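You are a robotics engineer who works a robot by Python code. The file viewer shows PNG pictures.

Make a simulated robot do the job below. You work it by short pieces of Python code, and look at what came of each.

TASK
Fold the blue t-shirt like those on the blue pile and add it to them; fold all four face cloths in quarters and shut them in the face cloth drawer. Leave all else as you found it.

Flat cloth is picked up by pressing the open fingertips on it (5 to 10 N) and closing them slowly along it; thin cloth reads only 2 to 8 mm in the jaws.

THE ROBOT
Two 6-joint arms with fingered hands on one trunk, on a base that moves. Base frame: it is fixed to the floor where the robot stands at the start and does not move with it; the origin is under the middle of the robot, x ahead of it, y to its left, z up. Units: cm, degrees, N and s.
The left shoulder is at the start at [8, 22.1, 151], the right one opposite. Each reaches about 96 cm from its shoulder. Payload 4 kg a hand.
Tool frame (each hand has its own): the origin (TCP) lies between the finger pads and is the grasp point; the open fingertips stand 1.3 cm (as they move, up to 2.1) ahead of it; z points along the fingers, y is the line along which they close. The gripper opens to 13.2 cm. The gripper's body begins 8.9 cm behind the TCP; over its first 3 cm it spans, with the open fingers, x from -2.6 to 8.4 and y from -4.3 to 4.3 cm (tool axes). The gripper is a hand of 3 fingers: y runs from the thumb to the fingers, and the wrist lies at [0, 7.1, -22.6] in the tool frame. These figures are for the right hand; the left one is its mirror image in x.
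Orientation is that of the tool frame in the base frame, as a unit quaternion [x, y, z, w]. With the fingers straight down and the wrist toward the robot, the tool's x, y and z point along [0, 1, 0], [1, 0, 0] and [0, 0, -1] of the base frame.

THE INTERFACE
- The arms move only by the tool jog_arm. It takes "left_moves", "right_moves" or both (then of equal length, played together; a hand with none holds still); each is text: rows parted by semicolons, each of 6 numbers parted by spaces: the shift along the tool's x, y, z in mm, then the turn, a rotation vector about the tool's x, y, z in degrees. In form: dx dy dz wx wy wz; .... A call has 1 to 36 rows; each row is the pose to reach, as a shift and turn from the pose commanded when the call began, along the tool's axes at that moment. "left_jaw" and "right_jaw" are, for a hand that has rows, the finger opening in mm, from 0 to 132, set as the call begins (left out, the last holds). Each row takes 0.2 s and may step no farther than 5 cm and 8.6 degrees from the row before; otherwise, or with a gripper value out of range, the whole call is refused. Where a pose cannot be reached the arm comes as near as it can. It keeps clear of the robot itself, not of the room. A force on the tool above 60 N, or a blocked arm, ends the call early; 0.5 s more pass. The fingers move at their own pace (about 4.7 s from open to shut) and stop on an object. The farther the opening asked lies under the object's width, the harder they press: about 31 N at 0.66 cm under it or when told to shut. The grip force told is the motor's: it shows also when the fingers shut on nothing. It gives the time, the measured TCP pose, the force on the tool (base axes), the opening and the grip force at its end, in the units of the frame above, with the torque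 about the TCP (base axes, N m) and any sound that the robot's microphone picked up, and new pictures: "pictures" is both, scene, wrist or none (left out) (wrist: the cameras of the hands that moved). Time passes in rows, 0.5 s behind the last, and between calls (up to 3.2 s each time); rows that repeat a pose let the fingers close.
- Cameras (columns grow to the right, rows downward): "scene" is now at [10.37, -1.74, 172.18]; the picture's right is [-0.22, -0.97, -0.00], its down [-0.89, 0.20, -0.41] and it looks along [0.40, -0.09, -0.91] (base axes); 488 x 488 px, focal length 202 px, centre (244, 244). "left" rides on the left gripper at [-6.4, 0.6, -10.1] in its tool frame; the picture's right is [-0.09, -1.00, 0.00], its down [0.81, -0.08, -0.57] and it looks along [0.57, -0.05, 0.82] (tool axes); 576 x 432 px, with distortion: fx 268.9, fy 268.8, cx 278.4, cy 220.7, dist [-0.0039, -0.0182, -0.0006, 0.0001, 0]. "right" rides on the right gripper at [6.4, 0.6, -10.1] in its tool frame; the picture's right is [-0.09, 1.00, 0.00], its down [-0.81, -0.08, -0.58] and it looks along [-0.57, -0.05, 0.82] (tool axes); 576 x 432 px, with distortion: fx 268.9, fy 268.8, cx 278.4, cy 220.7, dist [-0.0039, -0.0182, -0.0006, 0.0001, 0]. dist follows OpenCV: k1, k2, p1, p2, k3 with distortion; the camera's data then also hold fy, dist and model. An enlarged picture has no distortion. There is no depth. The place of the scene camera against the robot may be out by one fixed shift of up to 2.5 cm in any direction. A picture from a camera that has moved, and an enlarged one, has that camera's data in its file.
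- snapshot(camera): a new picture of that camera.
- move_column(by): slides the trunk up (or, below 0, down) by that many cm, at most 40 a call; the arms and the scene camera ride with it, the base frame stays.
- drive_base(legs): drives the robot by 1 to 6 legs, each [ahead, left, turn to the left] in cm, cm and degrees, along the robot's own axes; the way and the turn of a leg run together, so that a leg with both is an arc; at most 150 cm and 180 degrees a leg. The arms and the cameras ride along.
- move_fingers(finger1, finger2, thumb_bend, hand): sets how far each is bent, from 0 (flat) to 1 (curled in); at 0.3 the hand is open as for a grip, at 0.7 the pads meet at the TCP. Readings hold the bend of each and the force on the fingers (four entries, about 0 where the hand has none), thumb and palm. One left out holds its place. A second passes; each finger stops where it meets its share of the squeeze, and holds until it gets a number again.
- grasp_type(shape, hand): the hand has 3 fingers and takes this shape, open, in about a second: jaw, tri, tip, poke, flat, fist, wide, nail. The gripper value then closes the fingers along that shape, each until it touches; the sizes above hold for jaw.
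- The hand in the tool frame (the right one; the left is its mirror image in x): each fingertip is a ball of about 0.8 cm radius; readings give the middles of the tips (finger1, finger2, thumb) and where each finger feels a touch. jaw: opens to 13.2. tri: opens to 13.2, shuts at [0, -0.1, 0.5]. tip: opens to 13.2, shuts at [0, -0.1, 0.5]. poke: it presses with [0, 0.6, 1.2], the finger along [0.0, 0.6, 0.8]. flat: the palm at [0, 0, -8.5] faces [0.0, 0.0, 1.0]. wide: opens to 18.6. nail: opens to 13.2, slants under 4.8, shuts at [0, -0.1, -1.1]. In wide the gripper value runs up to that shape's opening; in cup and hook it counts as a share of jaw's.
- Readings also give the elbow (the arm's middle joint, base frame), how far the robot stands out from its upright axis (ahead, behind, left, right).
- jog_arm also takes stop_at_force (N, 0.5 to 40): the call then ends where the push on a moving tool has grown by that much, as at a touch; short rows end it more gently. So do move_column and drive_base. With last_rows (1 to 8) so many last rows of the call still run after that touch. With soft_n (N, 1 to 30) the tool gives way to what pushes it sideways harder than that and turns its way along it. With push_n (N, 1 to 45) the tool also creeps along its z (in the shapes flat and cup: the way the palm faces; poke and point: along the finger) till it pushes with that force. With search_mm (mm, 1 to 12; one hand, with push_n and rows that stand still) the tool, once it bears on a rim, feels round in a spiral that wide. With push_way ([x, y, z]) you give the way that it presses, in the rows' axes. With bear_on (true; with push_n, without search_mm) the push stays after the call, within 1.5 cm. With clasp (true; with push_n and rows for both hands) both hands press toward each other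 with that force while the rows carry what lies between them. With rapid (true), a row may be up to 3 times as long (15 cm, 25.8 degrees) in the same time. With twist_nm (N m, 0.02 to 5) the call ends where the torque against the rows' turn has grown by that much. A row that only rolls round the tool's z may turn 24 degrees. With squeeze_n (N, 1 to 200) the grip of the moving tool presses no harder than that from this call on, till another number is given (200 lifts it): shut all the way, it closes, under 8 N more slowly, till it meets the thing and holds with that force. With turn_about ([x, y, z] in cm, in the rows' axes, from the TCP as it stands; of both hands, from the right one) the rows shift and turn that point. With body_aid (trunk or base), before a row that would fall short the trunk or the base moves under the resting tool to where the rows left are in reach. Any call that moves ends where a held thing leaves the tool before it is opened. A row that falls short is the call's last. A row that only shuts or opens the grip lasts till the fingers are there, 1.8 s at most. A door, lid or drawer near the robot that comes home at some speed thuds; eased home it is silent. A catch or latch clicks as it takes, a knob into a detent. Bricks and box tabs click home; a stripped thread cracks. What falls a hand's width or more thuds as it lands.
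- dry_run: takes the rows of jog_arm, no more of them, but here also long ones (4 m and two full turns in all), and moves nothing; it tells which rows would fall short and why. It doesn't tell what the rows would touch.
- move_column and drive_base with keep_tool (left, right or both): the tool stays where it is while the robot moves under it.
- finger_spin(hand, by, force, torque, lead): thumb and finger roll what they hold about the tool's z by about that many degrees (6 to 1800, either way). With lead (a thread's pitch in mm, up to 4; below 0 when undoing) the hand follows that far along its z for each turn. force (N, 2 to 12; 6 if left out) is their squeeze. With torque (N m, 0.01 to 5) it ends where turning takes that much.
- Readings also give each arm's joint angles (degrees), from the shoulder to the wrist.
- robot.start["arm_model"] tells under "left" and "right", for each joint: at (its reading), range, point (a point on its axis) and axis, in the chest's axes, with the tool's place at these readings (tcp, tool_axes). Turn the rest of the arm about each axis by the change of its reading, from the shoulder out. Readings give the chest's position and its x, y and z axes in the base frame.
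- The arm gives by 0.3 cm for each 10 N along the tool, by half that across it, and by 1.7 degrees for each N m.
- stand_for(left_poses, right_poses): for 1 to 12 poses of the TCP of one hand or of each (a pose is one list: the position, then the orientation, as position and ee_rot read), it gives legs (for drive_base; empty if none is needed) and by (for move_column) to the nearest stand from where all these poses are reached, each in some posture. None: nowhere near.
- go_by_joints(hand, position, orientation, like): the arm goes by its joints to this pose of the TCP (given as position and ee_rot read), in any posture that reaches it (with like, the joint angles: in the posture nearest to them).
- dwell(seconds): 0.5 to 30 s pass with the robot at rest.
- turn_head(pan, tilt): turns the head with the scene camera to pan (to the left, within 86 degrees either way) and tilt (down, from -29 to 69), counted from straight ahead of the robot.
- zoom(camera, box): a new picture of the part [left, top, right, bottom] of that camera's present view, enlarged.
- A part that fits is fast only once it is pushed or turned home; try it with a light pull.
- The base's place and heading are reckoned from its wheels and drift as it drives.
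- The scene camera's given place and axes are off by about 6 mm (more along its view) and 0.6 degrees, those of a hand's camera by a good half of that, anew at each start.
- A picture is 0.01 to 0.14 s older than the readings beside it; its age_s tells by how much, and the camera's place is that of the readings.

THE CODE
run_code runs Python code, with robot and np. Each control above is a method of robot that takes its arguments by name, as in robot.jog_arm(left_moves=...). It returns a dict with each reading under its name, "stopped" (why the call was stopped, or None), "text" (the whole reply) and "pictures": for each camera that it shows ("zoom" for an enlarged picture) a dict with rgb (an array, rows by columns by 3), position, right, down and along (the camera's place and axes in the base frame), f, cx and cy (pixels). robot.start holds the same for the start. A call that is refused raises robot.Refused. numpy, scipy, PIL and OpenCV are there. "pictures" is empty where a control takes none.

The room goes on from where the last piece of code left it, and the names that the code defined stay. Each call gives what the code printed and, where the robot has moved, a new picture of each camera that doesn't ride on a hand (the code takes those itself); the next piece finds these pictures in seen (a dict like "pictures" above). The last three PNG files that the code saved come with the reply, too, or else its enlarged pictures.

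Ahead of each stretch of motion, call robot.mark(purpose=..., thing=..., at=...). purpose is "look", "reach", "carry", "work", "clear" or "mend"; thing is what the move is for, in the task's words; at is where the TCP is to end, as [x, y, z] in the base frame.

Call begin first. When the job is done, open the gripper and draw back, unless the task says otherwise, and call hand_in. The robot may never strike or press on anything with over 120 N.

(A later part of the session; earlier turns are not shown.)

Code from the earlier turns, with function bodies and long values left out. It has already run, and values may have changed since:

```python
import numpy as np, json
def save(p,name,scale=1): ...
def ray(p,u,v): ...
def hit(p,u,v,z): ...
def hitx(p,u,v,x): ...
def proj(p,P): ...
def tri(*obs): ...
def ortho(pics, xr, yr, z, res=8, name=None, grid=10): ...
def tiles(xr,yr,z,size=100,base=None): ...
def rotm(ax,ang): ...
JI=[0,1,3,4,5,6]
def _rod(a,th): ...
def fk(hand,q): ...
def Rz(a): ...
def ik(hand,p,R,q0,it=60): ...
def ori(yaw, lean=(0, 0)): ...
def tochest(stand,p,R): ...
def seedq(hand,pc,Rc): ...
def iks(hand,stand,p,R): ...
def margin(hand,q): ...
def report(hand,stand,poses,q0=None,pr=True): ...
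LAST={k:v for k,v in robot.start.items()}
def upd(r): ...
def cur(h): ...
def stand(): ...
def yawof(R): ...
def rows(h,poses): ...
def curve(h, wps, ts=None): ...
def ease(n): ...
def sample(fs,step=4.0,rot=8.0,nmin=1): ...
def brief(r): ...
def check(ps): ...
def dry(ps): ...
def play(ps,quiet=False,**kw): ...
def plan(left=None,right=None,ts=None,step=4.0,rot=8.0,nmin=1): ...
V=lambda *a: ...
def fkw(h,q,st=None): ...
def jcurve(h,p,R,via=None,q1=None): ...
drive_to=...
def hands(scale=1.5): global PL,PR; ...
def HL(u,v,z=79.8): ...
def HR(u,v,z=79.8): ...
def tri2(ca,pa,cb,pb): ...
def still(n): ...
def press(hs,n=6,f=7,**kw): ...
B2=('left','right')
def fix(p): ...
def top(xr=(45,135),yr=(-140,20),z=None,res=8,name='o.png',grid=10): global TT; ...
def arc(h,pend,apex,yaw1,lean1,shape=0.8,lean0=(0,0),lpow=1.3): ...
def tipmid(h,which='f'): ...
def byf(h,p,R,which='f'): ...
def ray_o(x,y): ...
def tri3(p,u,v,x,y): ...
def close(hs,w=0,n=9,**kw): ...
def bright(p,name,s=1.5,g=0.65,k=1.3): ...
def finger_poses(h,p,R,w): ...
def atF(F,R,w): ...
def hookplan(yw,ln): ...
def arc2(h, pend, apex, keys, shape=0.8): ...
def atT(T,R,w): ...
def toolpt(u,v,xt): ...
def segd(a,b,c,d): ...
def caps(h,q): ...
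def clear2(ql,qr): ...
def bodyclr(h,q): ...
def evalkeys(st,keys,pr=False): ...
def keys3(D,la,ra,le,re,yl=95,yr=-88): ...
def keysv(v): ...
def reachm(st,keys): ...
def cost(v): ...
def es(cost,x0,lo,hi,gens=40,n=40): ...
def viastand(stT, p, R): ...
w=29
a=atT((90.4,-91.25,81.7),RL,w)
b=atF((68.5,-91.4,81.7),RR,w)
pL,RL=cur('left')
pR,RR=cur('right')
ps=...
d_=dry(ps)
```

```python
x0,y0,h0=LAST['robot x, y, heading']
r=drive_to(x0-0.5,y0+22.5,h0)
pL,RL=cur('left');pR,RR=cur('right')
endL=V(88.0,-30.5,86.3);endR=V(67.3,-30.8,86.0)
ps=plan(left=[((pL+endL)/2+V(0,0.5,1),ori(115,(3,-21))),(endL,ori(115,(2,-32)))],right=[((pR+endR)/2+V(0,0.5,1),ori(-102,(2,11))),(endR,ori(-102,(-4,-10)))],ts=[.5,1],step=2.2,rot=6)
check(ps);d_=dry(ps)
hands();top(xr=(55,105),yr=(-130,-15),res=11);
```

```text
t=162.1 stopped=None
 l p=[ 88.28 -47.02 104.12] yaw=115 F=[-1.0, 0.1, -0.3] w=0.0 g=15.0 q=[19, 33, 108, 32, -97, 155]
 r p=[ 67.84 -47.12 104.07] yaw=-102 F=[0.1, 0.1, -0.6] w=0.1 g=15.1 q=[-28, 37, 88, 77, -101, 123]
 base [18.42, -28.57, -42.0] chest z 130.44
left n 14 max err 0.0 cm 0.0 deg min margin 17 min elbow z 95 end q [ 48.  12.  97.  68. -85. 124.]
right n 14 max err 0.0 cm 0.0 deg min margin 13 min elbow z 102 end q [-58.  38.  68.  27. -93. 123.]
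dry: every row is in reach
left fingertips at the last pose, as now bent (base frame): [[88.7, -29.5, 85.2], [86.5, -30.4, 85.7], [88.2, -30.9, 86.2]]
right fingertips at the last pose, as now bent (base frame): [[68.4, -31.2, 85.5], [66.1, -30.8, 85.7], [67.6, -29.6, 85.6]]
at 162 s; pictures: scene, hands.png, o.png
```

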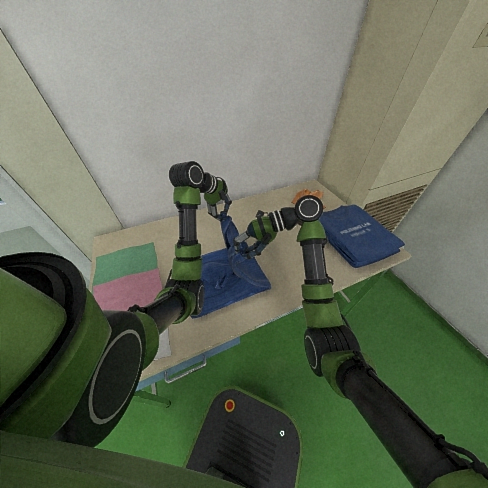

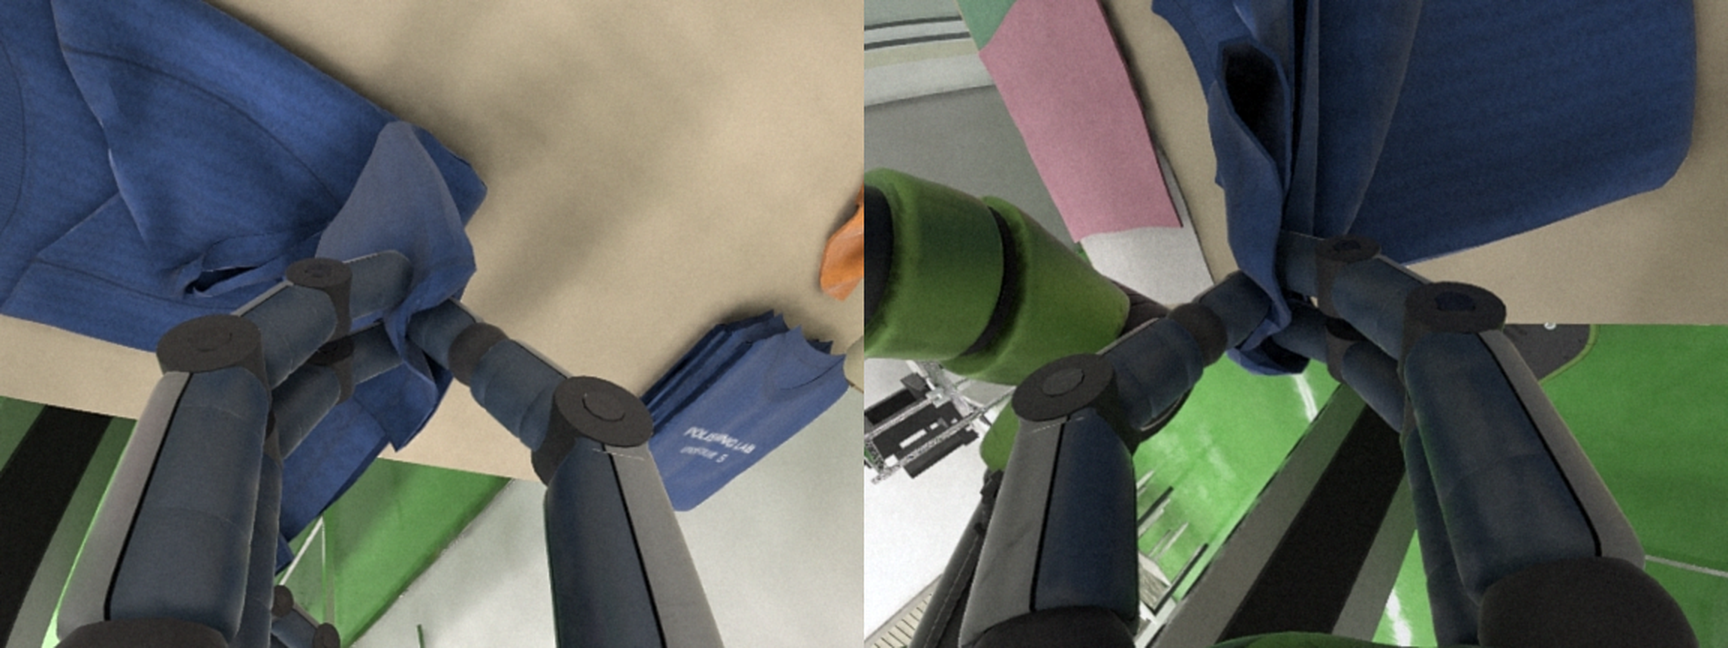

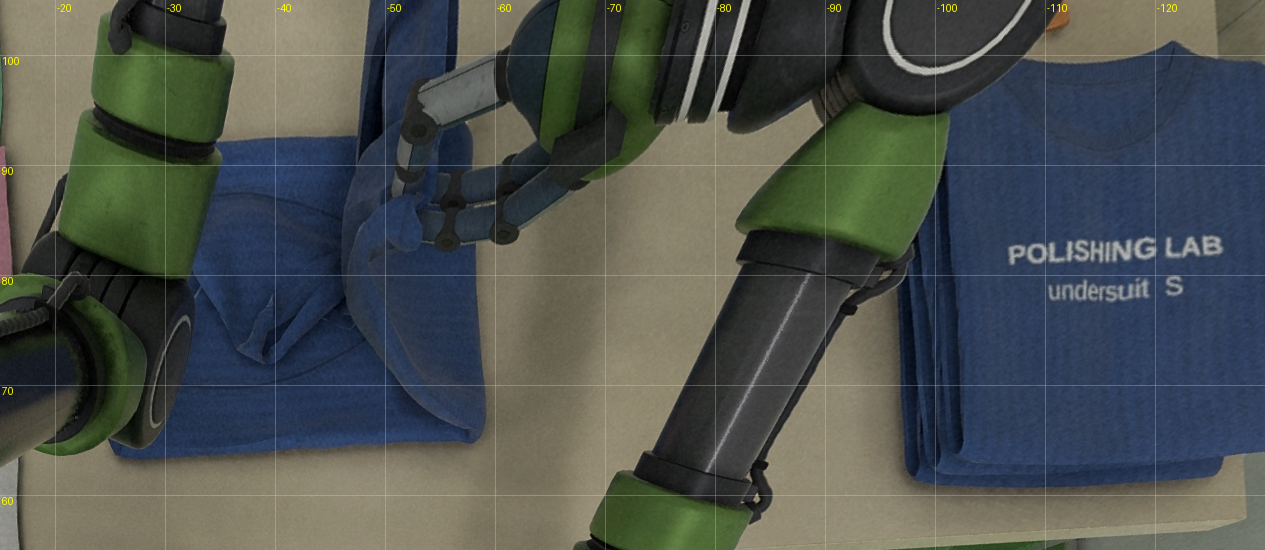

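```python
endL=V(87.7,-29.5,86.0);endR=V(67.0,-29.9,85.6)
ps=plan(left=[((pL+endL)/2+V(0,0.5,1),ori(115,(3,-21))),(endL,ori(115,(2,-32)))],right=[((pR+endR)/2+V(0,0.5,1),ori(-102,(2,11))),(endR,ori(-102,(-4,-10)))],ts=[.5,1],step=2.2,rot=6)
check(ps);d_=dry(ps)
if 'every row' in d_['text']:
    r=play(ps);hands();top(xr=(55,105),yr=(-75,-10),res=16)
```

```text
left n 14 max err 0.0 cm 0.0 deg min margin 17 min elbow z 95 end q [ 49.  12.  97.  68. -86. 123.]
right n 14 max err 0.0 cm 0.0 deg min margin 13 min elbow z 102 end q [-59.  38.  68.  26. -92. 124.]
dry: every row is in reach
left fingertips at the last pose, as now bent (base frame): [[88.4, -28.5, 84.9], [86.3, -29.4, 85.4], [87.9, -29.9, 85.9]]
right fingertips at the last pose, as now bent (base frame): [[68.1, -30.3, 85.1], [65.8, -29.8, 85.3], [67.3, -28.7, 85.2]]
t=165.5 stopped=None
 l p=[ 87.68 -29.44  86.  ] yaw=118 F=[-1.7, 0.5, 1.9] w=0.0 g=14.8 q=[49, 12, 97, 68, -86, 123]
 r p=[ 67.04 -29.83  85.66] yaw=-102 F=[0.6, -0.8, -0.2] w=0.1 g=14.9 q=[-59, 38, 68, 26, -92, 124]
 base [18.43, -28.57, -42.0] chest z 130.44
 left joints allow a turn about the tool's z of: [50.0, -40.0] | right joints allow a turn about the tool's z of: [50.0, -70.0]
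at 165 s; pictures: scene, hands.png, o.png
```

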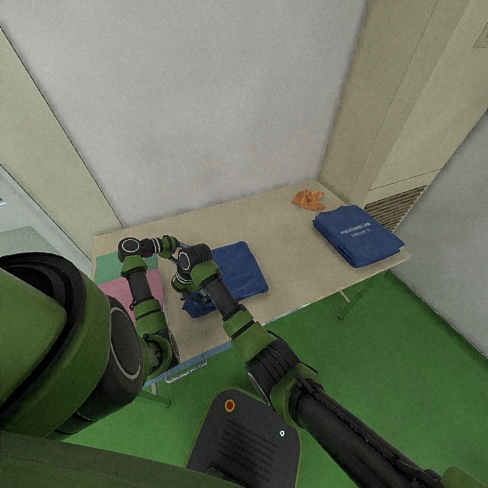

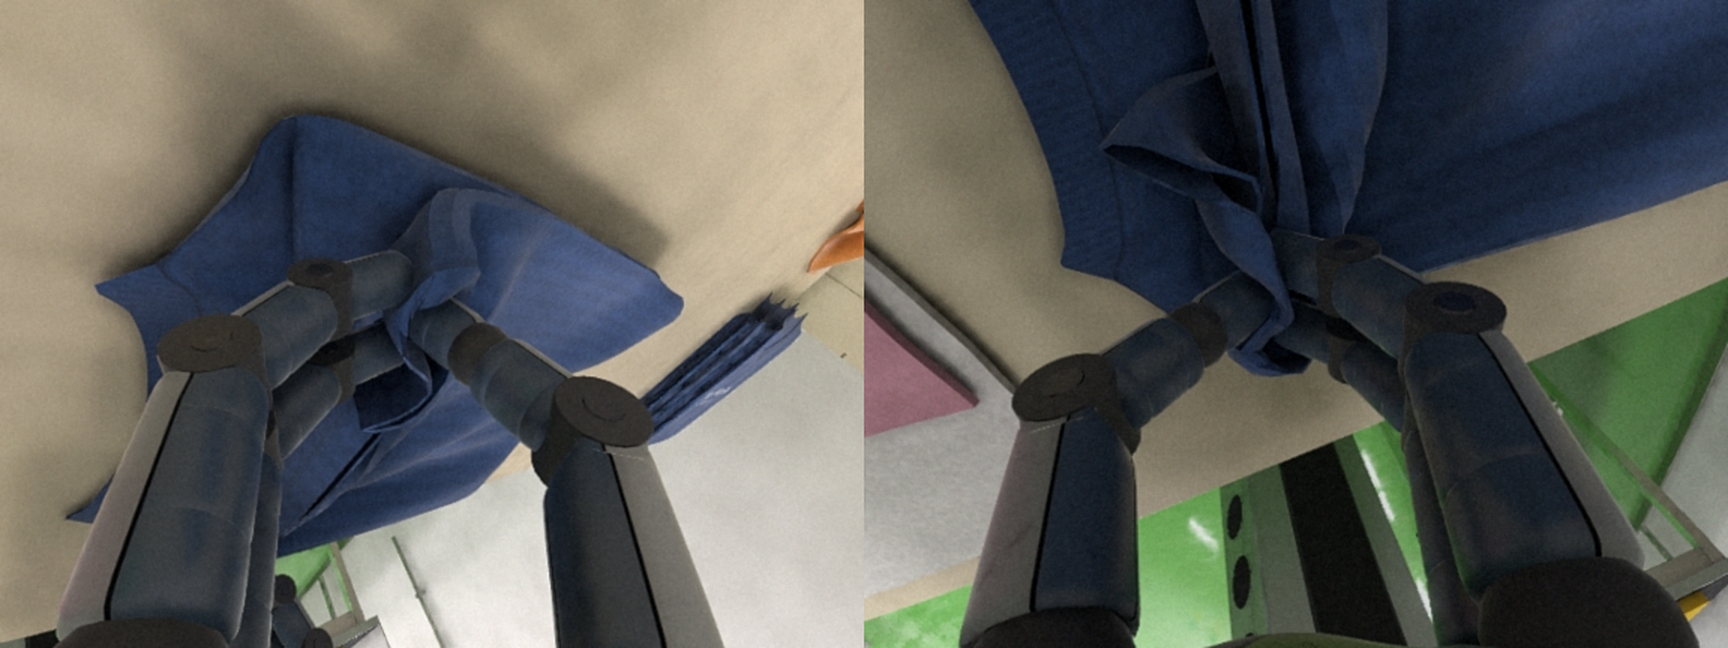

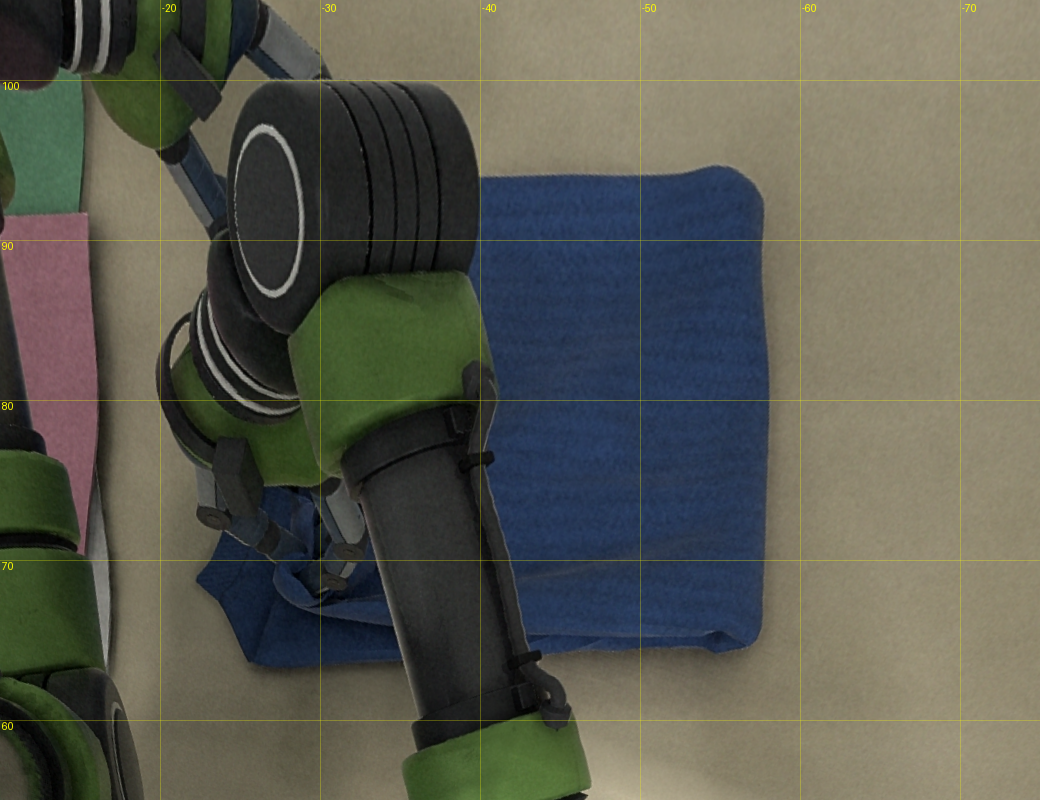

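```python
pL,RL=cur('left');pR,RR=cur('right')
ps=plan(left=[(pL+V(0,1.4,-1.4),RL)],right=[(pR+V(-0.1,1.5,-1.7),ori(-102,(-4,-16)))],step=0.8);d_=dry(ps)
if 'every row' in d_['text']:
    r=play(ps,quiet=True)
    pL,RL=cur('left');pR,RR=cur('right')
    robot.mark(purpose='clear',thing='blue t-shirt hem',at=[87.7,-27,92])
    ps=plan(left=[(pL+V(0,0.5,0.4),RL),(pL+V(0,1.6,2),RL),(V(87.7,-28,92),ori(113,(0,-15)))],right=[(pR+V(0,0.5,0.3),RR),(pR+V(0,1.6,2),ori(-102,(-3,-10))),(V(67,-29,92),ori(-100,(0,5)))],ts=[.3,.55,1],nmin=11)
    check(ps);d_=dry(ps)
    r=play(ps,left_jaw=32,right_jaw=32)
    hands();top(xr=(55,105),yr=(-75,-10),res=16)
```

```text
dry: every row is in reach
left fingertips at the last pose, as now bent (base frame): [[88.4, -27.1, 83.5], [86.3, -28.0, 84.0], [87.9, -28.5, 84.5]]
right fingertips at the last pose, as now bent (base frame): [[68.0, -28.8, 83.5], [65.7, -28.4, 83.6], [67.1, -27.3, 83.4]]
left n 11 max err 0.0 cm 0.1 deg min margin 17 min elbow z 94 end q [ 44.  18. 106.  52. -98. 134.]
right n 11 max err 0.0 cm 0.1 deg min margin 20 min elbow z 102 end q [-54.  36.  80.  41. -95. 124.]
dry: every row is in reach
left fingertips at the last pose, as now bent (base frame): [[88.4, -26.7, 91.2], [86.3, -27.7, 91.4], [87.9, -28.4, 91.7]]
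right fingertips at the last pose, as now bent (base frame): [[68.1, -29.2, 91.4], [65.8, -28.9, 91.6], [67.2, -27.8, 91.9]]
t=170.4 stopped=None
 l p=[ 87.67 -27.93  92.02] yaw=114 F=[-1.0, -0.4, 0.2] w=3.23 g=0.1 q=[45, 18, 107, 52, -98, 134]
 r p=[ 66.95 -28.95  92.02] yaw=-100 F=[0.1, -0.1, -0.2] w=3.25 g=0.1 q=[-55, 36, 81, 41, -94, 124]
 base [18.43, -28.57, -42.0] chest z 130.44
 left joints allow a turn about the tool's z of: [30.0, -40.0] | right joints allow a turn about the tool's z of: [50.0, -40.0]
at 170 s; pictures: scene, hands.png, o.png
```

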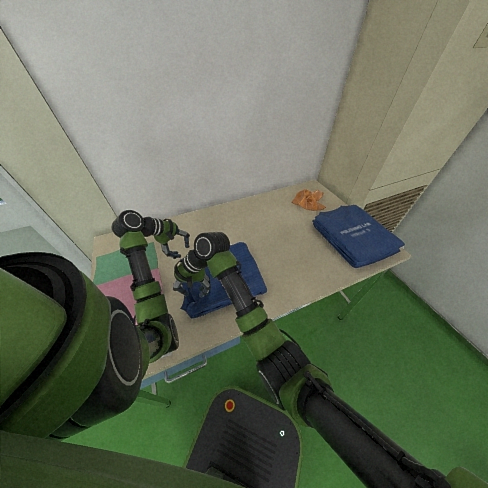

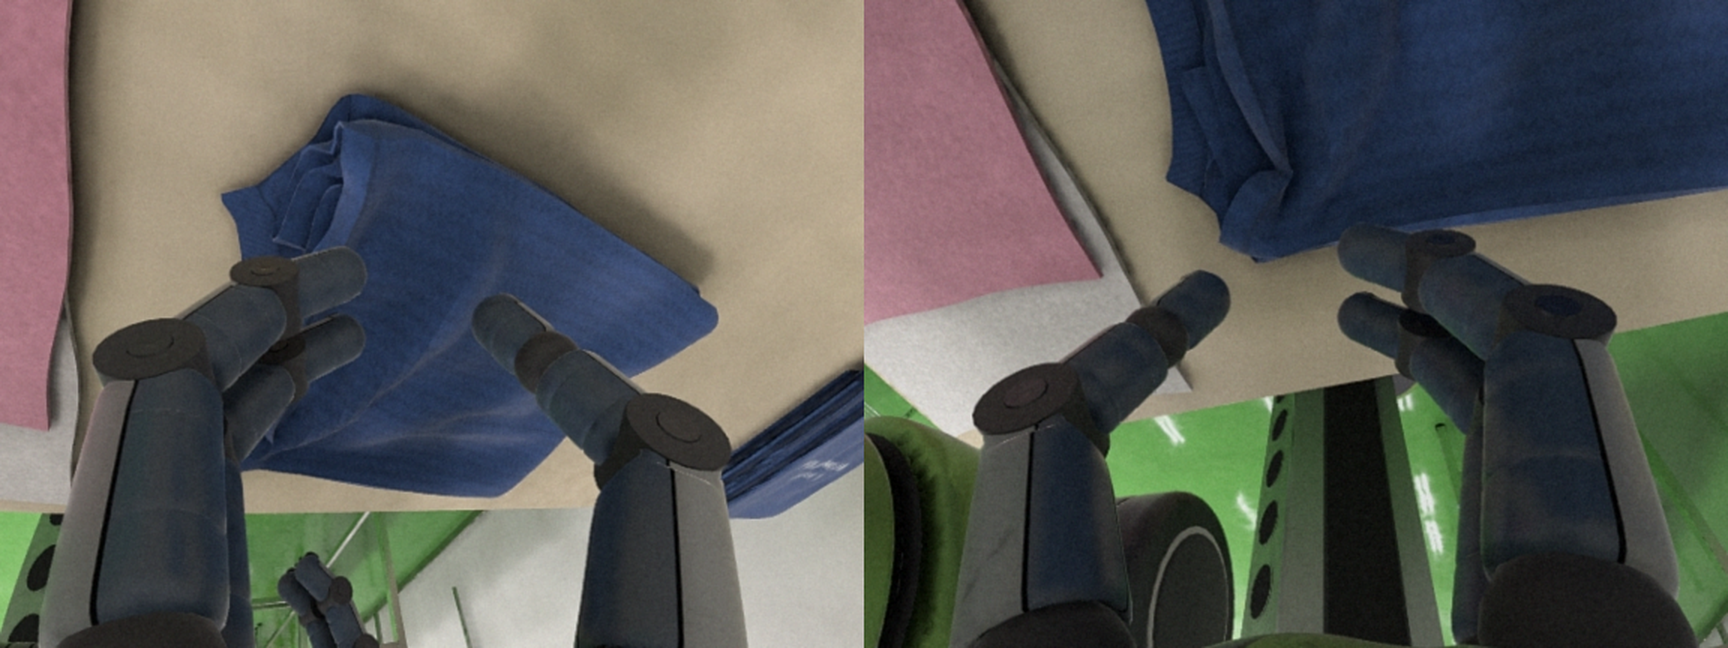

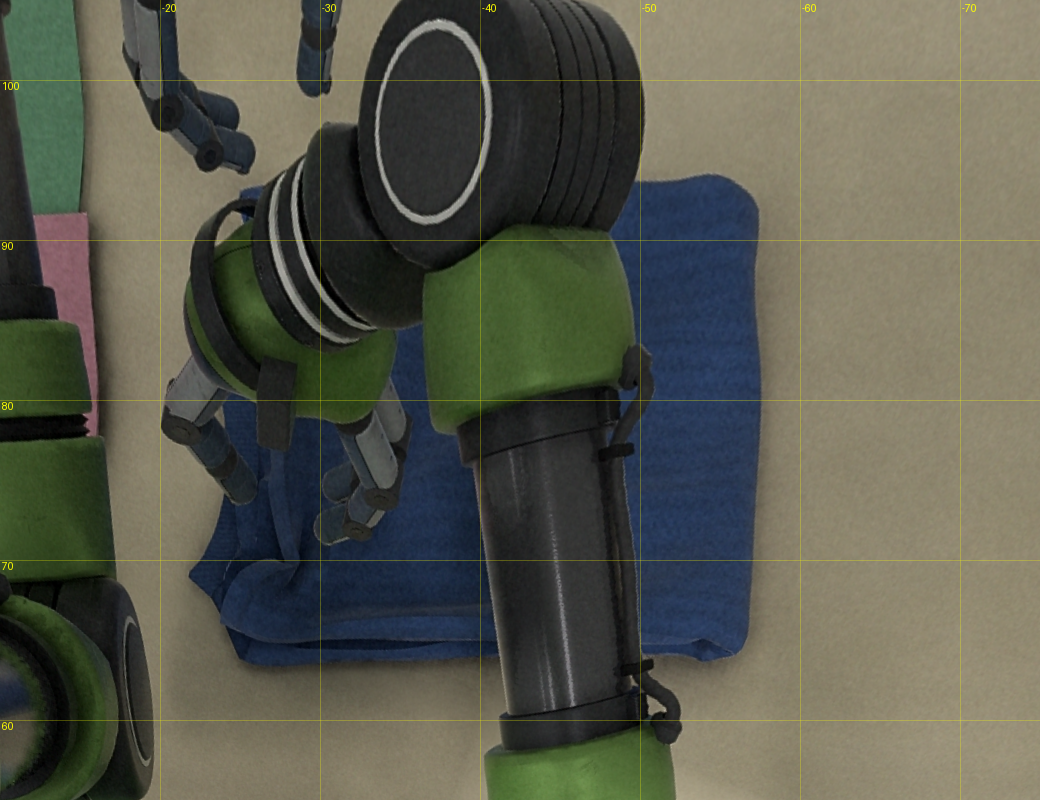

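```python
S=fix(robot.snapshot(camera='scene')['pictures']['scene'])
print('wall foot',hit(S,398,270,0),hit(S,440,322,0),hit(S,487,378,0),'leg',hit(S,339,318,0))
def keysc(v):
    hd,xr_,yr_,z_,yl,yr=v
    return (xr_,yr_,hd,z_),[((V(88.5,-55,82.3),ori(yl,(0,6))),(V(67.3,-55,82.3),ori(yr,(0,6))),(0,0)),
                            ((V(87,-53,91),ori(yl,(0,-15))),(V(66,-53,91),ori(yr,(0,-15))),(0,0))]
def cost2(v):
    st,keys=keysc(v);e,m,c,b=evalkeys(st,keys)
    return 5*e-min(m/2.5,c,b,reachm(st,keys)*1.5,4)+0.03*abs(v[4]+85)+0.03*abs(v[5]+95)+0.03*np.hypot(v[1]-18.4,v[2]+28.6)+0.02*abs(v[0]+42)+0.05*abs(v[3]-130.4)
b=es(cost2,[-40,22,-35,131,-85,-95],V(-60,10,-60,125,-105,-105),V(0,36,-15,152,-75,-75),gens=25,n=30)
print(b[0],np.round(b[1]));st,keys=keysc(b[1]);print(evalkeys(st,keys,pr=True),reachm(st,keys))
for stp in [(24,-105,2,156),(28,-105,2,156),(28,-105,2,150)]:
    print(stp,evalkeys(stp,[((V(x,-100.5,z_),ori(0,(l,0))),(V(x+.8,-121.5,z_),ori(0,(l,0))),(0,0)) for x,z_,l in[(95,123,62),(80,106,55),(62,90,45)]],pr=True))
```

```text
wall foot [  80.44 -203.89    0.  ] [  32.76 -194.61    0.  ] [  -3.52 -188.69    0.  ] leg [  61.92 -123.91   -0.  ]
-0.07363435389694195 [ -50.   27.  -32.  147. -102.  -89.]
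[ 88. -55.  82.] [   3.   35.   37.  -36. -101.  -53.] [-36.  29.  47.  44. -91.  70.] [ 0.  14.3  3.5  8.1]
[ 87. -53.  91.] [  10.   15.   86.  -25. -109.  -68.] [ -47.   21.   78.   25. -100.   91.] [0.  5.6 2.1 2.1]
(np.float64(0.01705249029189626), np.float64(5.572885269609728), np.float64(2.1117434265179362), np.float64(2.1425263903610556)) 1.5613514361964747
[  95. -100.  123.] [ -23.   26.   97.   -8. -103.   18.] [  -4.   21.  105.   -2. -105.    5.] [ 0.  10.4  3.   9.3]
[  80. -100.  106.] [-29.   2. 104.  -7. -93.  26.] [ -7.  -5. 112.  -2. -92.   8.] [ 0.  21.9  3.   0.8]
[  62. -100.   90.] [-44. -16.  99.  -3. -79.  42.] [-13. -26. 106.  -1. -75.  15.] [ 0.  35.7  3.   0.5]
(24, -105, 2, 156) (np.float64(0.015377735061693307), np.float64(10.361527041135986), np.float64(3.0447494179386974), np.float64(0.5343818649235246))
[  95. -100.  123.] [ -24.   21.  105.   -9. -106.   19.] [  -5.   16.  113.   -3. -107.    6.] [0.  7.6 3.1 6.6]
[  80. -100.  106.] [-32.  -3. 110.  -8. -94.  29.] [ -8. -11. 118.  -2. -92.  10.] [ 0. 21.  3.  0.]
[  62. -100.   90.] [-50. -20. 102.  -4. -79.  49.] [-17. -32. 109.  -2. -73.  19.] [ 0.  34.4  3.   0.3]
(28, -105, 2, 156) (np.float64(0.014981363040241906), np.float64(7.581281527300007), np.float64(3.044252405253075), np.float64(0.022434248564557002))
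[  95. -100.  123.] [ -24.   27.  109.   -9. -115.   17.] [  -5.   22.  117.   -3. -115.    5.] [1.2 0.  3.1 9.2]
[  80. -100.  106.] [ -32.   -1.  118.   -8. -104.   28.] [  -8.   -9.  126.   -3. -103.    9.] [ 0.  10.9  3.   0.2]
[  62. -100.   90.] [-50. -22. 113.  -4. -88.  48.] [-17. -34. 120.  -2. -82.  19.] [ 0.  26.6  3.   0.2]
(28, -105, 2, 150) (np.float64(1.2195499388439535), np.float64(0.0), np.float64(3.030927447725209), np.float64(0.17731605854422305))
at 170 s; pictures: none, as the robot has not moved
```

```python
def keysp(v):
    hd,xr_,yr_,z_,l0,l1,l2,r0,r1,r2,yl=v
    return (xr_,yr_,hd,z_),[((V(x,-100.3,zz),ori(yl,(l,0))),(V(x+.8,-121.5,zz),ori(0,(r,0))),(0,0)) for x,zz,l,r in[(95,123,l0,r0),(87,114,(l0+l1)/2,(r0+r1)/2),(79,105,l1,r1),(70,97,(l1+l2)/2,(r1+r2)/2),(61,90,l2,r2)]]
def cost3(v):
    st,keys=keysp(v);e,m,c,b=evalkeys(st,keys)
    return 5*e-min(m/2.5,c,b,reachm(st,keys)*1.5,4.5)+0.08*abs(v[10]-184)+0.02*abs(v[2]+100)+0.02*abs(v[0]+10)+0.02*abs(v[6]-40)+0.02*abs(v[9]-40)
b=es(cost3,[10,22,-125,152,30,35,40,60,55,45,178],V(-25,5,-145,135,0,0,20,30,30,20,160),V(45,32,-95,158,60,60,55,75,75,55,190),gens=35,n=40)
print(b[0],np.round(b[1]));st,keys=keysp(b[1]);print(evalkeys(st,keys,pr=True),reachm(st,keys))
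s=stand()
print(evalkeys(s,[((V(88.5,-55,82.3),ori(92,(0,6))),(V(67.3,-55,82.3),ori(-90,(0,6))),(0,0))],pr=True))
```

```text
-2.343373126310096 [ -12.    9. -114.  151.   60.   48.   42.   69.   40.   25.  184.]
[  95. -100.  123.] [   4.   23.   90.  -39.  -17. -140.] [-25.  55.  50.  -6. -77.  13.] [ 0.  31.5  7.9 12.3]
[  87. -100.  114.] [   2.   10.   98.  -42.  -19. -137.] [-26.  45.  61.  -3. -92.  14.] [ 0.  23.   7.8  5.9]
[  79. -100.  105.] [   0.   -2.  101.  -52.  -18. -126.] [ -26.   38.   63.    0. -102.   15.] [ 0.  13.4  8.   3.2]
[  70. -100.   97.] [ -3. -14. 101. -82. -17. -94.] [ -28.   27.   71.    2. -105.   17.] [0.  9.9 8.1 3.2]
[  61. -100.   90.] [  -9.  -23.   98. -105.  -24.  -67.] [ -30.   17.   75.    5. -106.   19.] [0.  8.5 8.4 3.4]
(np.float64(0.024526716345194134), np.float64(8.53232974521336), np.float64(7.805669833535713), np.float64(3.1518709063231576)) 3.914424126798764
[ 88. -55.  82.] [  8.  35.  67.  27. -81. 127.] [ -28.   35.   64.   47. -106.   87.] [ 0.   8.6  7.7 12.7]
(np.float64(0.022004403973630245), np.float64(8.591427054787374), np.float64(7.730253985193746), np.float64(12.688372279036294))
at 170 s; pictures: none, as the robot has not moved
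```

```python
def evalkeys(st,keys,pr=False,ql=None,qr=None):
    res=[]
    for kl,kr,shift in keys:
        s=(st[0]+shift[0],st[1]+shift[1],st[2]+(shift[2] if len(shift)>2 else 0),st[3]+(shift[3] if len(shift)>3 else 0));e=0;qs=[]
        for h,k_,q in(('left',kl,ql),('right',kr,qr)):
            pc,Rc=tochest(s,*k_)
            if q is None:
                a=seedq(h,pc,Rc);az=a if h=='left' else -a
                rel=(yawof(Rc)-az+180)%360-180
                q=[a,20,0,60,0,-70,rel if h=='left' else -rel]
            q,e1,e2=ik(h,pc,Rc,q,it=40);e=max(e,e1+e2*.3);qs.append(q)
        ql,qr=qs
        res.append((e,min(margin('left',ql),margin('right',qr),2*(-ql[5]-8),2*(-qr[5]-8)),clear2(ql,qr),min(bodyclr('left',ql),bodyclr('right',qr))))
        if pr:print(np.round(kl[0]),np.round(ql[JI]),np.round(qr[JI]),np.round(res[-1],1))
    res=np.array(res);return res[:,0].max(),res[:,1].min(),res[:,2].min(),res[:,3].min()
QL=[15,25,0,90,35,-50,135]
def cost3(v):
    st,keys=keysp(v);e,m,c,b=evalkeys(st,keys,ql=QL)
    return 5*e-min(m/2.5,c,b,reachm(st,keys)*1.5,4.5)+0.08*abs(v[10]-184)+0.02*abs(v[2]+100)+0.02*abs(v[0]+10)+0.03*abs(v[6]-40)+0.03*abs(v[9]-40)
b=es(cost3,[-10,20,-120,152,30,35,40,60,55,45,178],V(-42,5,-150,135,0,0,20,30,30,20,160),V(45,32,-95,158,60,60,55,75,75,55,190),gens=35,n=40)
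print(b[0],np.round(b[1]));st,keys=keysp(b[1]);print(evalkeys(st,keys,pr=True,ql=QL),reachm(st,keys))
```

```text
-2.282788041862258 [  14.    6. -140.  149.   47.   41.   39.   75.   42.   39.  184.]
[  95. -100.  123.] [ -0.  54.  47.  37. -18. 146.] [-20.  58.  43. -19. -72.  35.] [ 0.  20.9  6.7 22.5]
[  87. -100.  114.] [  2.  36.  66.  34. -23. 149.] [-22.  50.  53. -10. -88.  34.] [ 0.  23.   7.8 18.2]
[  79. -100.  105.] [  4.  23.  75.  41. -23. 141.] [-23.  45.  54.  -1. -97.  36.] [ 0.  17.8  7.8 12. ]
[  70. -100.   97.] [  7.   9.  82.  58. -21. 123.] [-28.  31.  65.  -0. -96.  42.] [ 0.  19.2  7.8  6.3]
[  61. -100.   90.] [ 12.  -2.  84.  79. -23.  99.] [-34.  20.  70.   1. -91.  48.] [ 0.  23.7  7.8  3.7]
(np.float64(0.01936500516711101), np.float64(17.828415266782372), np.float64(6.692912565680693), np.float64(3.7410233621451283)) 2.5453161232055095
at 170 s; pictures: none, as the robot has not moved
```

```python
def cost3(v):
    st,keys=keysp(v);e,m,c,b=evalkeys(st,keys,ql=QL)
    return 5*e-min(m/2.5,c,b,reachm(st,keys)*1.5,4.5)+0.3*abs(v[10]-172)+0.04*abs(v[2]+100)+0.02*abs(v[0]+10)+0.03*abs(v[6]-38)+0.03*abs(v[9]-38)+0.03*abs(v[1]-20)
b=es(cost3,[0,14,-125,152,40,40,40,65,50,40,172],V(-42,5,-150,135,0,0,20,30,30,20,160),V(45,32,-95,158,60,60,55,75,75,55,190),gens=35,n=40)
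print(b[0],np.round(b[1]));st,keys=keysp(b[1]);print(evalkeys(st,keys,pr=True,ql=QL),reachm(st,keys));BP=b[1].copy()
robot.mark(purpose='reach',thing='folded blue t-shirt, at its fold',at=[88,-55,88])
ps=plan(left=[(V(88,-54,88.5),ori(84,(0,5)))],right=[(V(67.3,-54,88.5),ori(-90,(0,6)))],step=3.5)
check(ps);d_=dry(ps)
if 'every row' in d_['text']:
    r=play(ps,left_jaw=42,right_jaw=42);hands();top(xr=(55,105),yr=(-75,-10),res=16)
```

```text
-1.766449735135941 [  15.   16. -147.  157.   47.   49.   38.   73.   40.   36.  172.]
[  95. -100.  123.] [  8.  41.  59.  66. -32. 110.] [-28.  49.  48. -23. -73.  45.] [ 0.  41.5  8.6 18. ]
[  87. -100.  114.] [ 12.  26.  68.  78. -33.  96.] [-30.  43.  53. -12. -84.  46.] [ 0.  30.7  7.9 15. ]
[  79. -100.  105.] [ 16.  15.  69.  96. -37.  76.] [-32.  40.  49.  -0. -89.  47.] [ 0.  26.   8.  10.2]
[  70. -100.   97.] [ 22.   7.  70.  94. -43.  72.] [-38.  31.  52.   2. -84.  53.] [ 0.  30.7  7.9  7. ]
[  61. -100.   90.] [ 30.   1.  68.  92. -49.  67.] [-45.  26.  50.   4. -77.  60.] [ 0.  37.9  7.8  4.6]
(np.float64(0.008424132318442188), np.float64(26.021907679760133), np.float64(7.81411069087544), np.float64(4.576648151951389)) 3.436285260423233
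left n 10 max err 0.0 cm 0.0 deg min margin 17 min elbow z 96 end q [  9.  37.  75.  31. -94. 124.]
right n 10 max err 0.0 cm 0.0 deg min margin 3 min elbow z 101 end q [ -29.   37.   72.   49. -112.   95.]
dry: every row is in reach
left fingertips at the last pose, as now bent (base frame): [[89.4, -51.7, 88.2], [87.1, -51.5, 88.2], [87.7, -56.5, 87.8]]
right fingertips at the last pose, as now bent (base frame): [[68.6, -56.4, 87.6], [66.2, -56.4, 87.6], [67.3, -51.5, 88.3]]
t=172.9 stopped=None
 l p=[ 87.96 -54.01  88.48] yaw=84 F=[0.2, 0.0, 0.1] w=4.17 g=0.0 q=[10, 36, 76, 31, -95, 124]
 r p=[ 67.35 -54.04  88.35] yaw=-90 F=[-0.2, 0.3, 0.2] w=4.17 g=0.0 q=[-30, 37, 72, 49, -112, 96]
 base [18.43, -28.57, -42.0] chest z 130.44
 left joints allow a turn about the tool's z of: [40.0, -50.0] | right joints allow a turn about the tool's z of: [80.0, 0.0]
at 173 s; pictures: scene, hands.png, o.png
```

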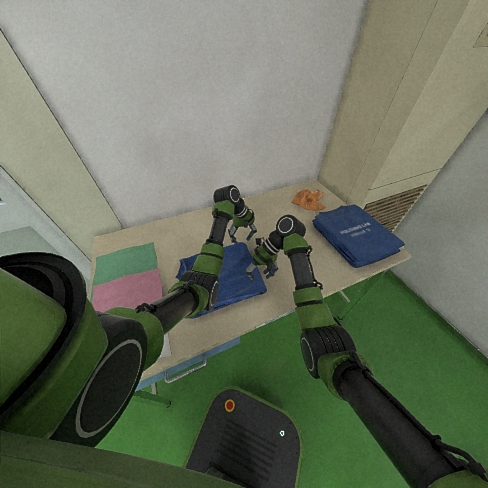

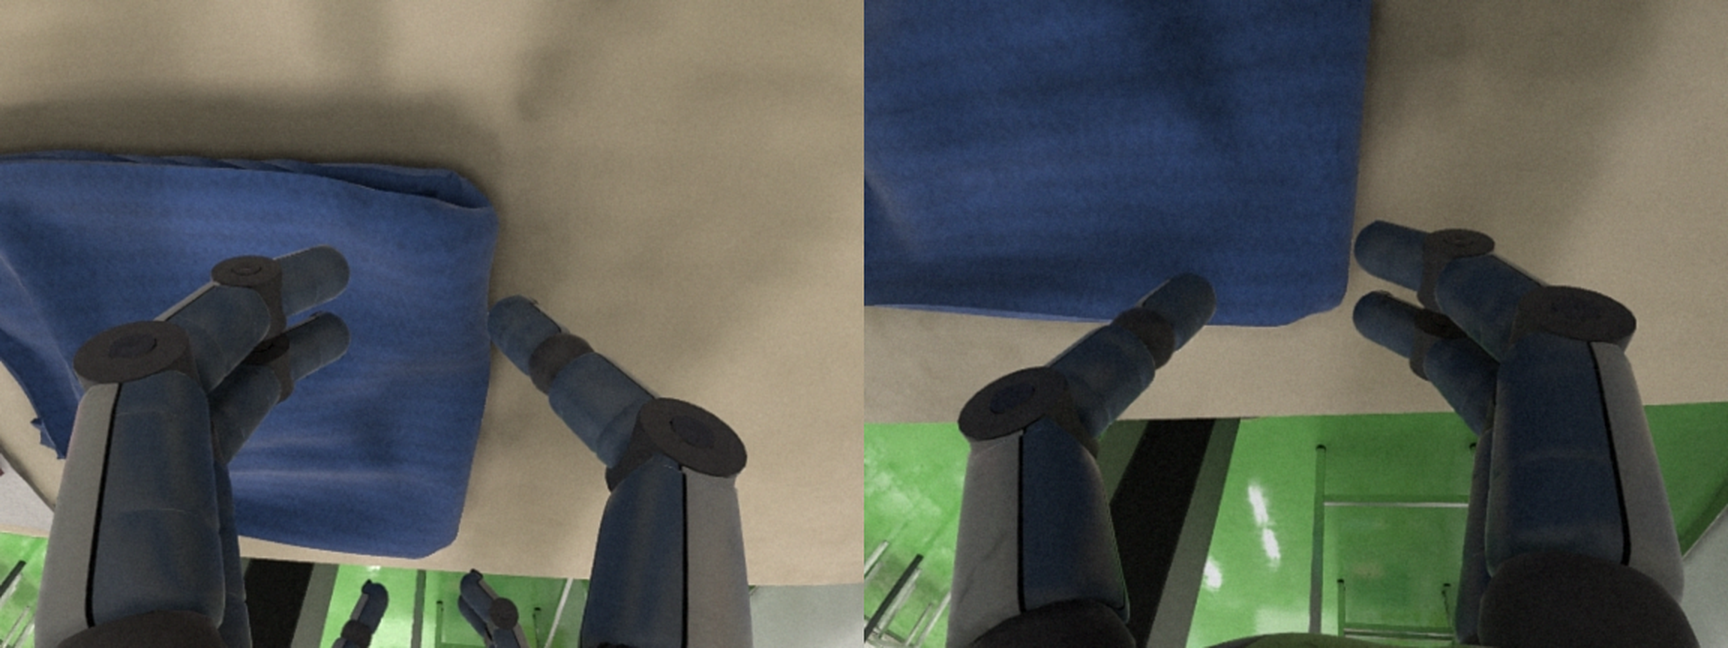

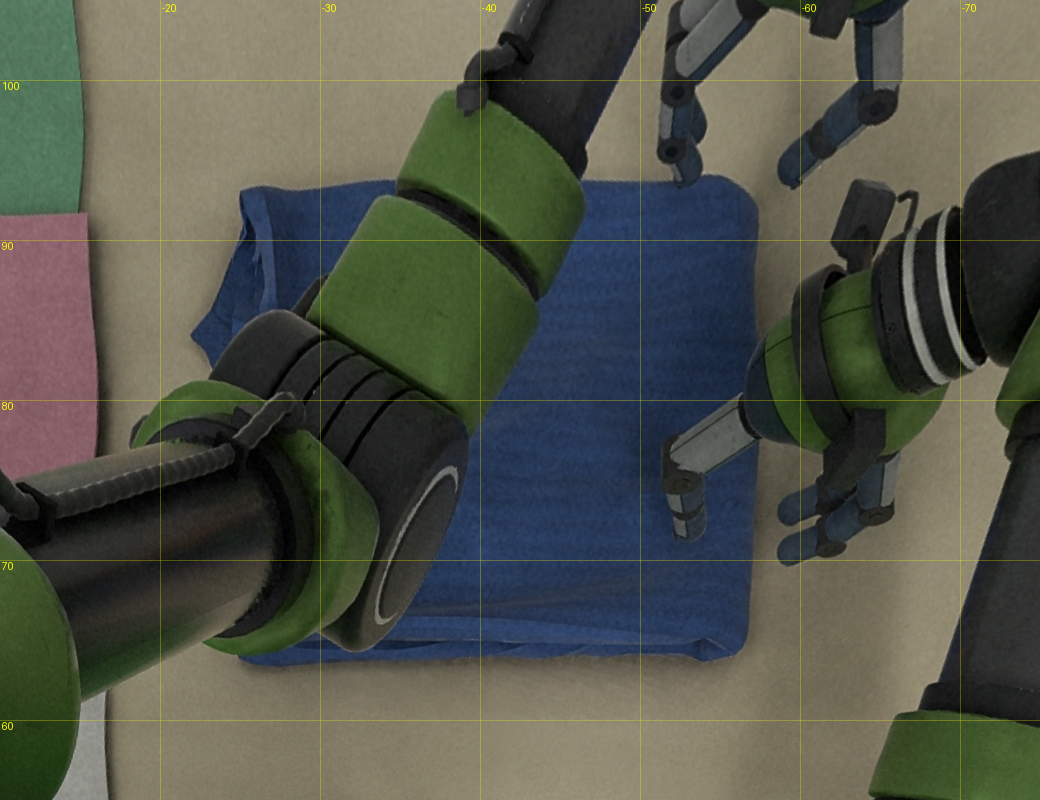

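```python
print('L',HL(497,212,81.5),HL(490,300,81.3),HL(450,172,81),HL(300,178,81.8))
print('R',HR(1368,60,81.2),HR(1350,280,81.2),HR(1280,324,81.2),HR(1000,310,81.2))
eL=HL(491,270,81.3);eR=HR(1355,220,81.2)
w=42
RL=ori(85,(0,8));RR=ori(-90,(0,8))
xl=HL(400,195,82)[0]-3.0;xr_=HR(1200,322,81.3)[0]+3.3
a=atT((xl,eL[1]-1.0,81.9),RL,w);b=atF((xr_,eR[1]-1.0,81.9),RR,w)
print(a[0],b[0],finger_poses('left',*a,w),finger_poses('right',*b,w))
ps=plan(left=[(a[0]+V(0,0,2),RL),a],right=[(b[0]+V(0,0,2),RR),b],step=2.0);check(ps)
robot.mark(purpose='reach',thing='folded blue t-shirt, at its fold',at=list(a[0]))
r=play(ps,quiet=True)
r=press(B2,10,7)
hands()
```

```text
L [ 88.77 -56.63  81.5 ] [ 84.36 -56.74  81.3 ] [ 90.25 -54.6   81.  ] [ 90.18 -48.47  81.8 ]
R [ 73.15 -56.89  81.2 ] [ 64.5  -56.29  81.2 ] [ 62.05 -52.72  81.2 ] [ 63.31 -36.97  81.2 ]
[ 86.84 -54.74  82.71] [ 65.63 -54.64  82.81] [array([ 85.9, -51.7,  82.6]), array([ 88.3, -51.9,  82.6]), array([ 86.6, -57.6,  81.9])] [array([ 66.8, -57.5,  81.9]), array([ 64.4, -57.5,  81.9]), array([ 65.6, -51.7,  82.8])]
left n 5 max err 0.0 cm 0.0 deg min margin 22 min elbow z 102 end q [  7.  34.  69.  28. -87. 123.]
right n 5 max err 0.0 cm 0.0 deg min margin 3 min elbow z 101 end q [ -28.   32.   69.   49. -108.   89.]
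t=177.0 stopped=None
 l p=[ 86.88 -54.69  81.89] yaw=85 F=[0.0, 0.0, 7.8] w=4.17 g=0.2 q=[8, 34, 69, 28, -86, 122]
 r p=[ 65.6  -54.55  81.84] yaw=-90 F=[-1.9, -0.4, 8.6] w=4.22 g=0.0 q=[-28, 33, 68, 48, -107, 88]
 base [18.42, -28.57, -42.0] chest z 130.45
 left joints allow a turn about the tool's z of: [70.0, -50.0] | right joints allow a turn about the tool's z of: [80.0, -10.0]
at 177 s; pictures: scene, hands.png
```

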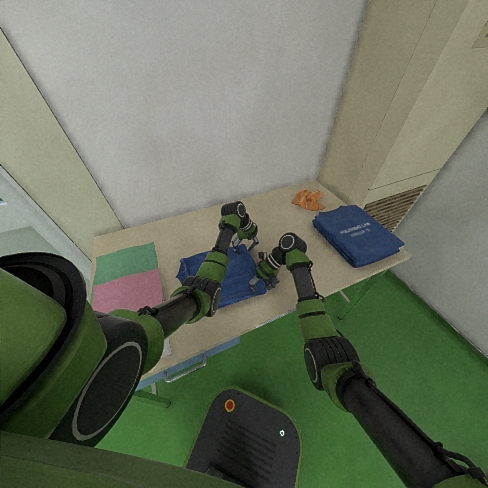

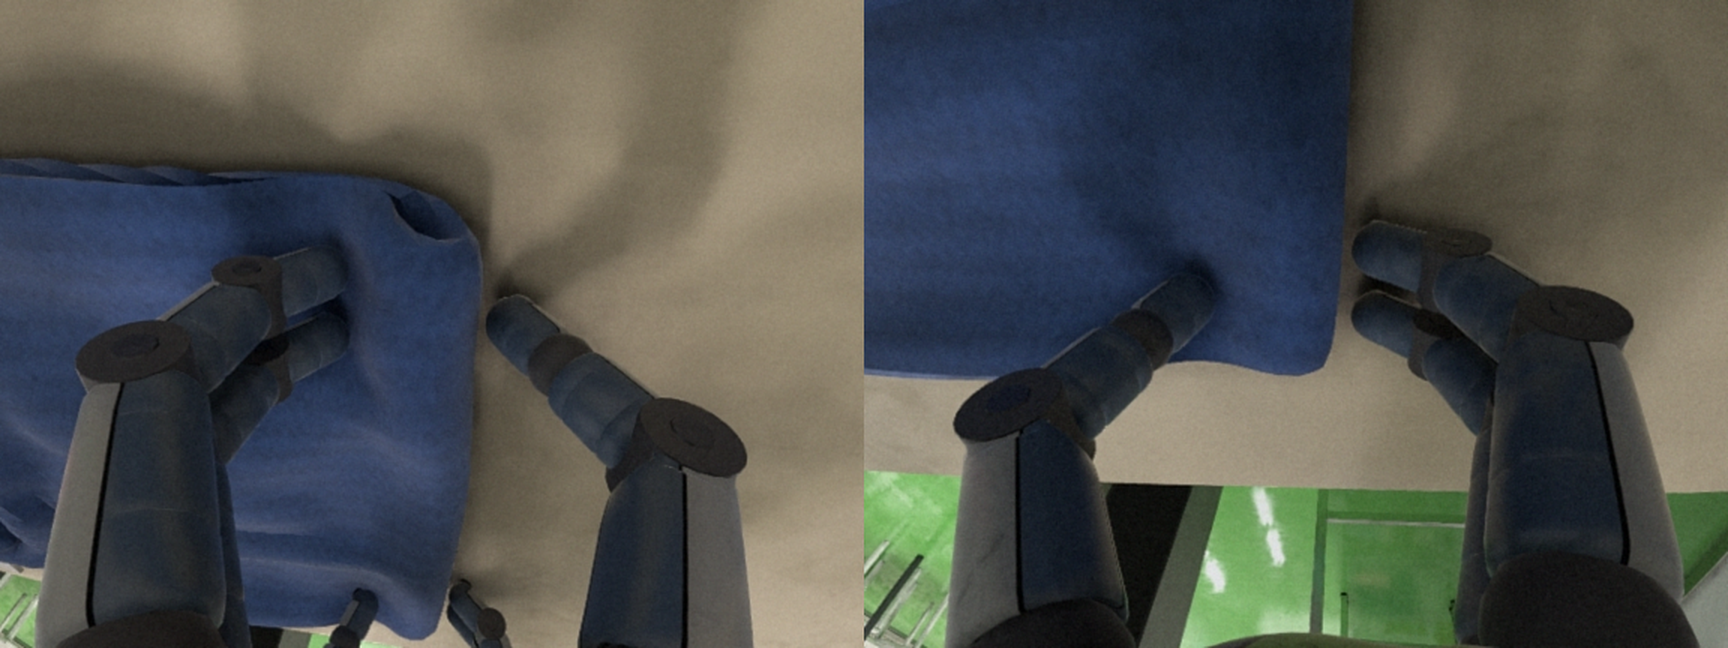

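```python
r=press(B2,11,7,left_jaw=0,right_jaw=0,squeeze_n=18)
hands()
```

```text
t=181.6 stopped=None
 l p=[ 86.93 -54.55  81.93] yaw=85 F=[-1.2, 1.2, 6.8] w=0.97 g=18.1 q=[8, 34, 69, 28, -86, 122]
 r p=[ 65.65 -54.45  81.71] yaw=-90 F=[0.4, -1.5, 6.9] w=1.07 g=18.2 q=[-28, 33, 68, 49, -107, 88]
 base [18.43, -28.57, -42.0] chest z 130.44
 left joints allow a turn about the tool's z of: [70.0, -50.0] | right joints allow a turn about the tool's z of: [80.0, -10.0]
at 182 s; pictures: scene, hands.png
```

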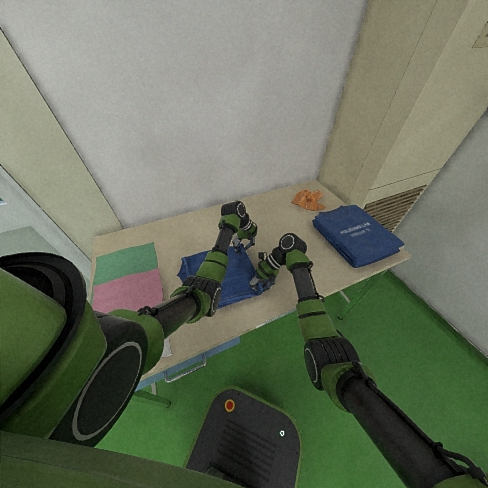

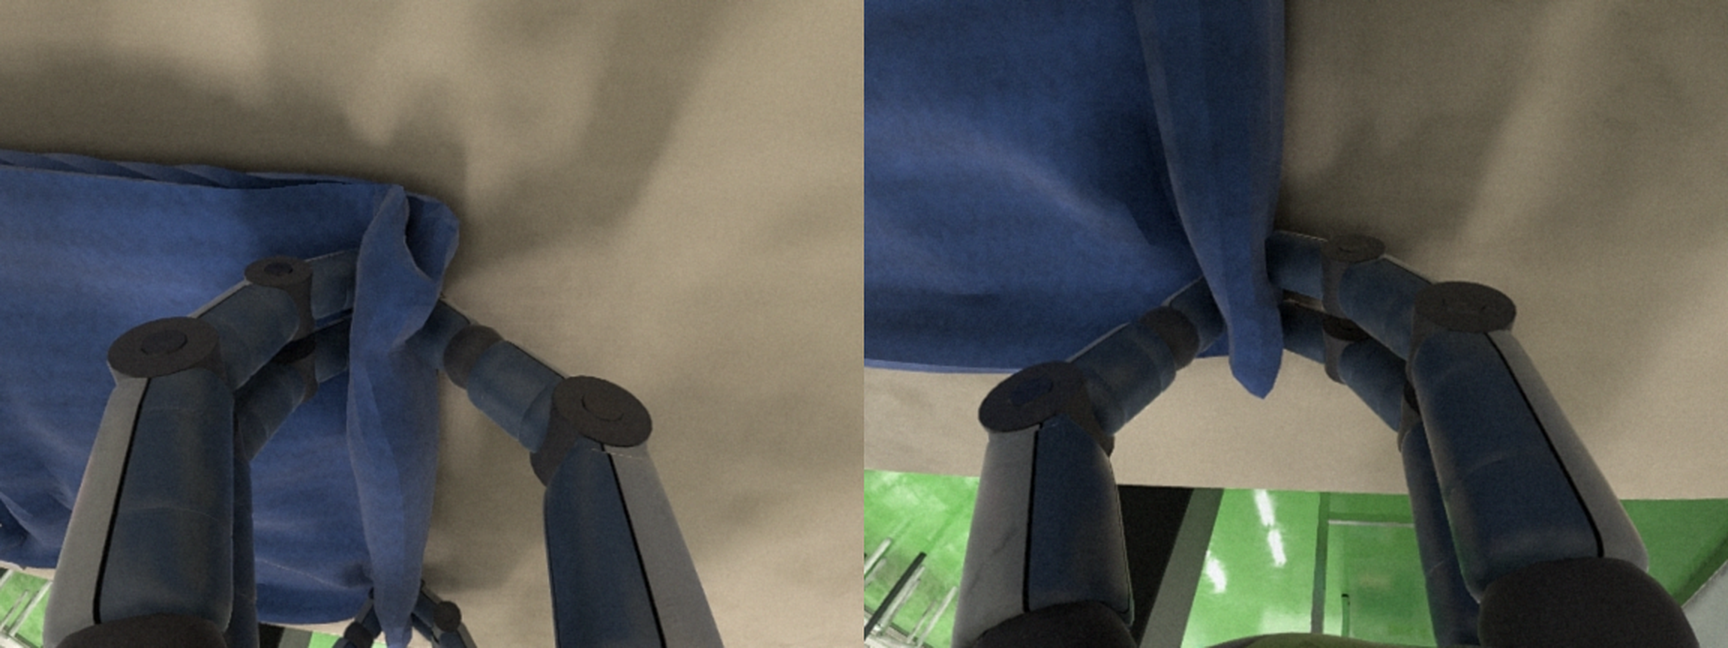

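```python
def cost3(v):
    st,keys=keysp(v);e,m,c,b=evalkeys(st,keys,ql=QL)
    return 5*e-min(m/3,c,b,reachm(st,keys)*1.2,3.0)+0.3*abs(v[10]-177)+0.04*abs(v[2]+100)+0.01*abs(v[0]+10)+0.03*abs(v[6]-38)+0.03*abs(v[9]-38)+0.03*abs(v[1]-20)+0.01*v[7]+0.01*abs(v[4]-45)
b=es(cost3,[8,14,-130,154,45,42,38,65,48,38,177],V(-42,5,-150,135,0,0,20,30,30,20,160),V(45,32,-95,157,60,60,55,75,75,55,190),gens=45,n=40)
print(b[0],np.round(b[1]));st,keys=keysp(b[1]);print(evalkeys(st,keys,pr=True,ql=QL),reachm(st,keys));BP=b[1].copy()
```

```text
-0.0747703385028293 [  14.   19. -149.  157.   44.   50.   38.   60.   34.   38.  177.]
[  95. -100.  123.] [ 13.  35.  71.  54. -35. 126.] [-31.  55.  44. -14. -85.  44.] [ 0.  30.   8.  18.9]
[  87. -100.  114.] [ 17.  21.  77.  72. -34. 107.] [-33.  47.  49.  -5. -91.  47.] [ 0.  23.6  7.8 13. ]
[  79. -100.  105.] [ 23.  10.  75.  96. -38.  80.] [-36.  43.  45.   4. -92.  49.] [ 0.  22.8  8.3  8.5]
[  70. -100.   97.] [ 30.   2.  75.  94. -45.  76.] [-43.  32.  51.   3. -85.  56.] [ 0.  29.9  7.9  5.9]
[  61. -100.   90.] [ 39.  -2.  71.  90. -53.  71.] [-52.  26.  48.   2. -75.  65.] [ 0.  40.1  7.8  3.1]
(np.float64(0.014775348868976777), np.float64(22.804465257525223), np.float64(7.790618619984592), np.float64(3.081455375378681)) 2.7596572077525536
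at 182 s; pictures: none, as the robot has not moved
```

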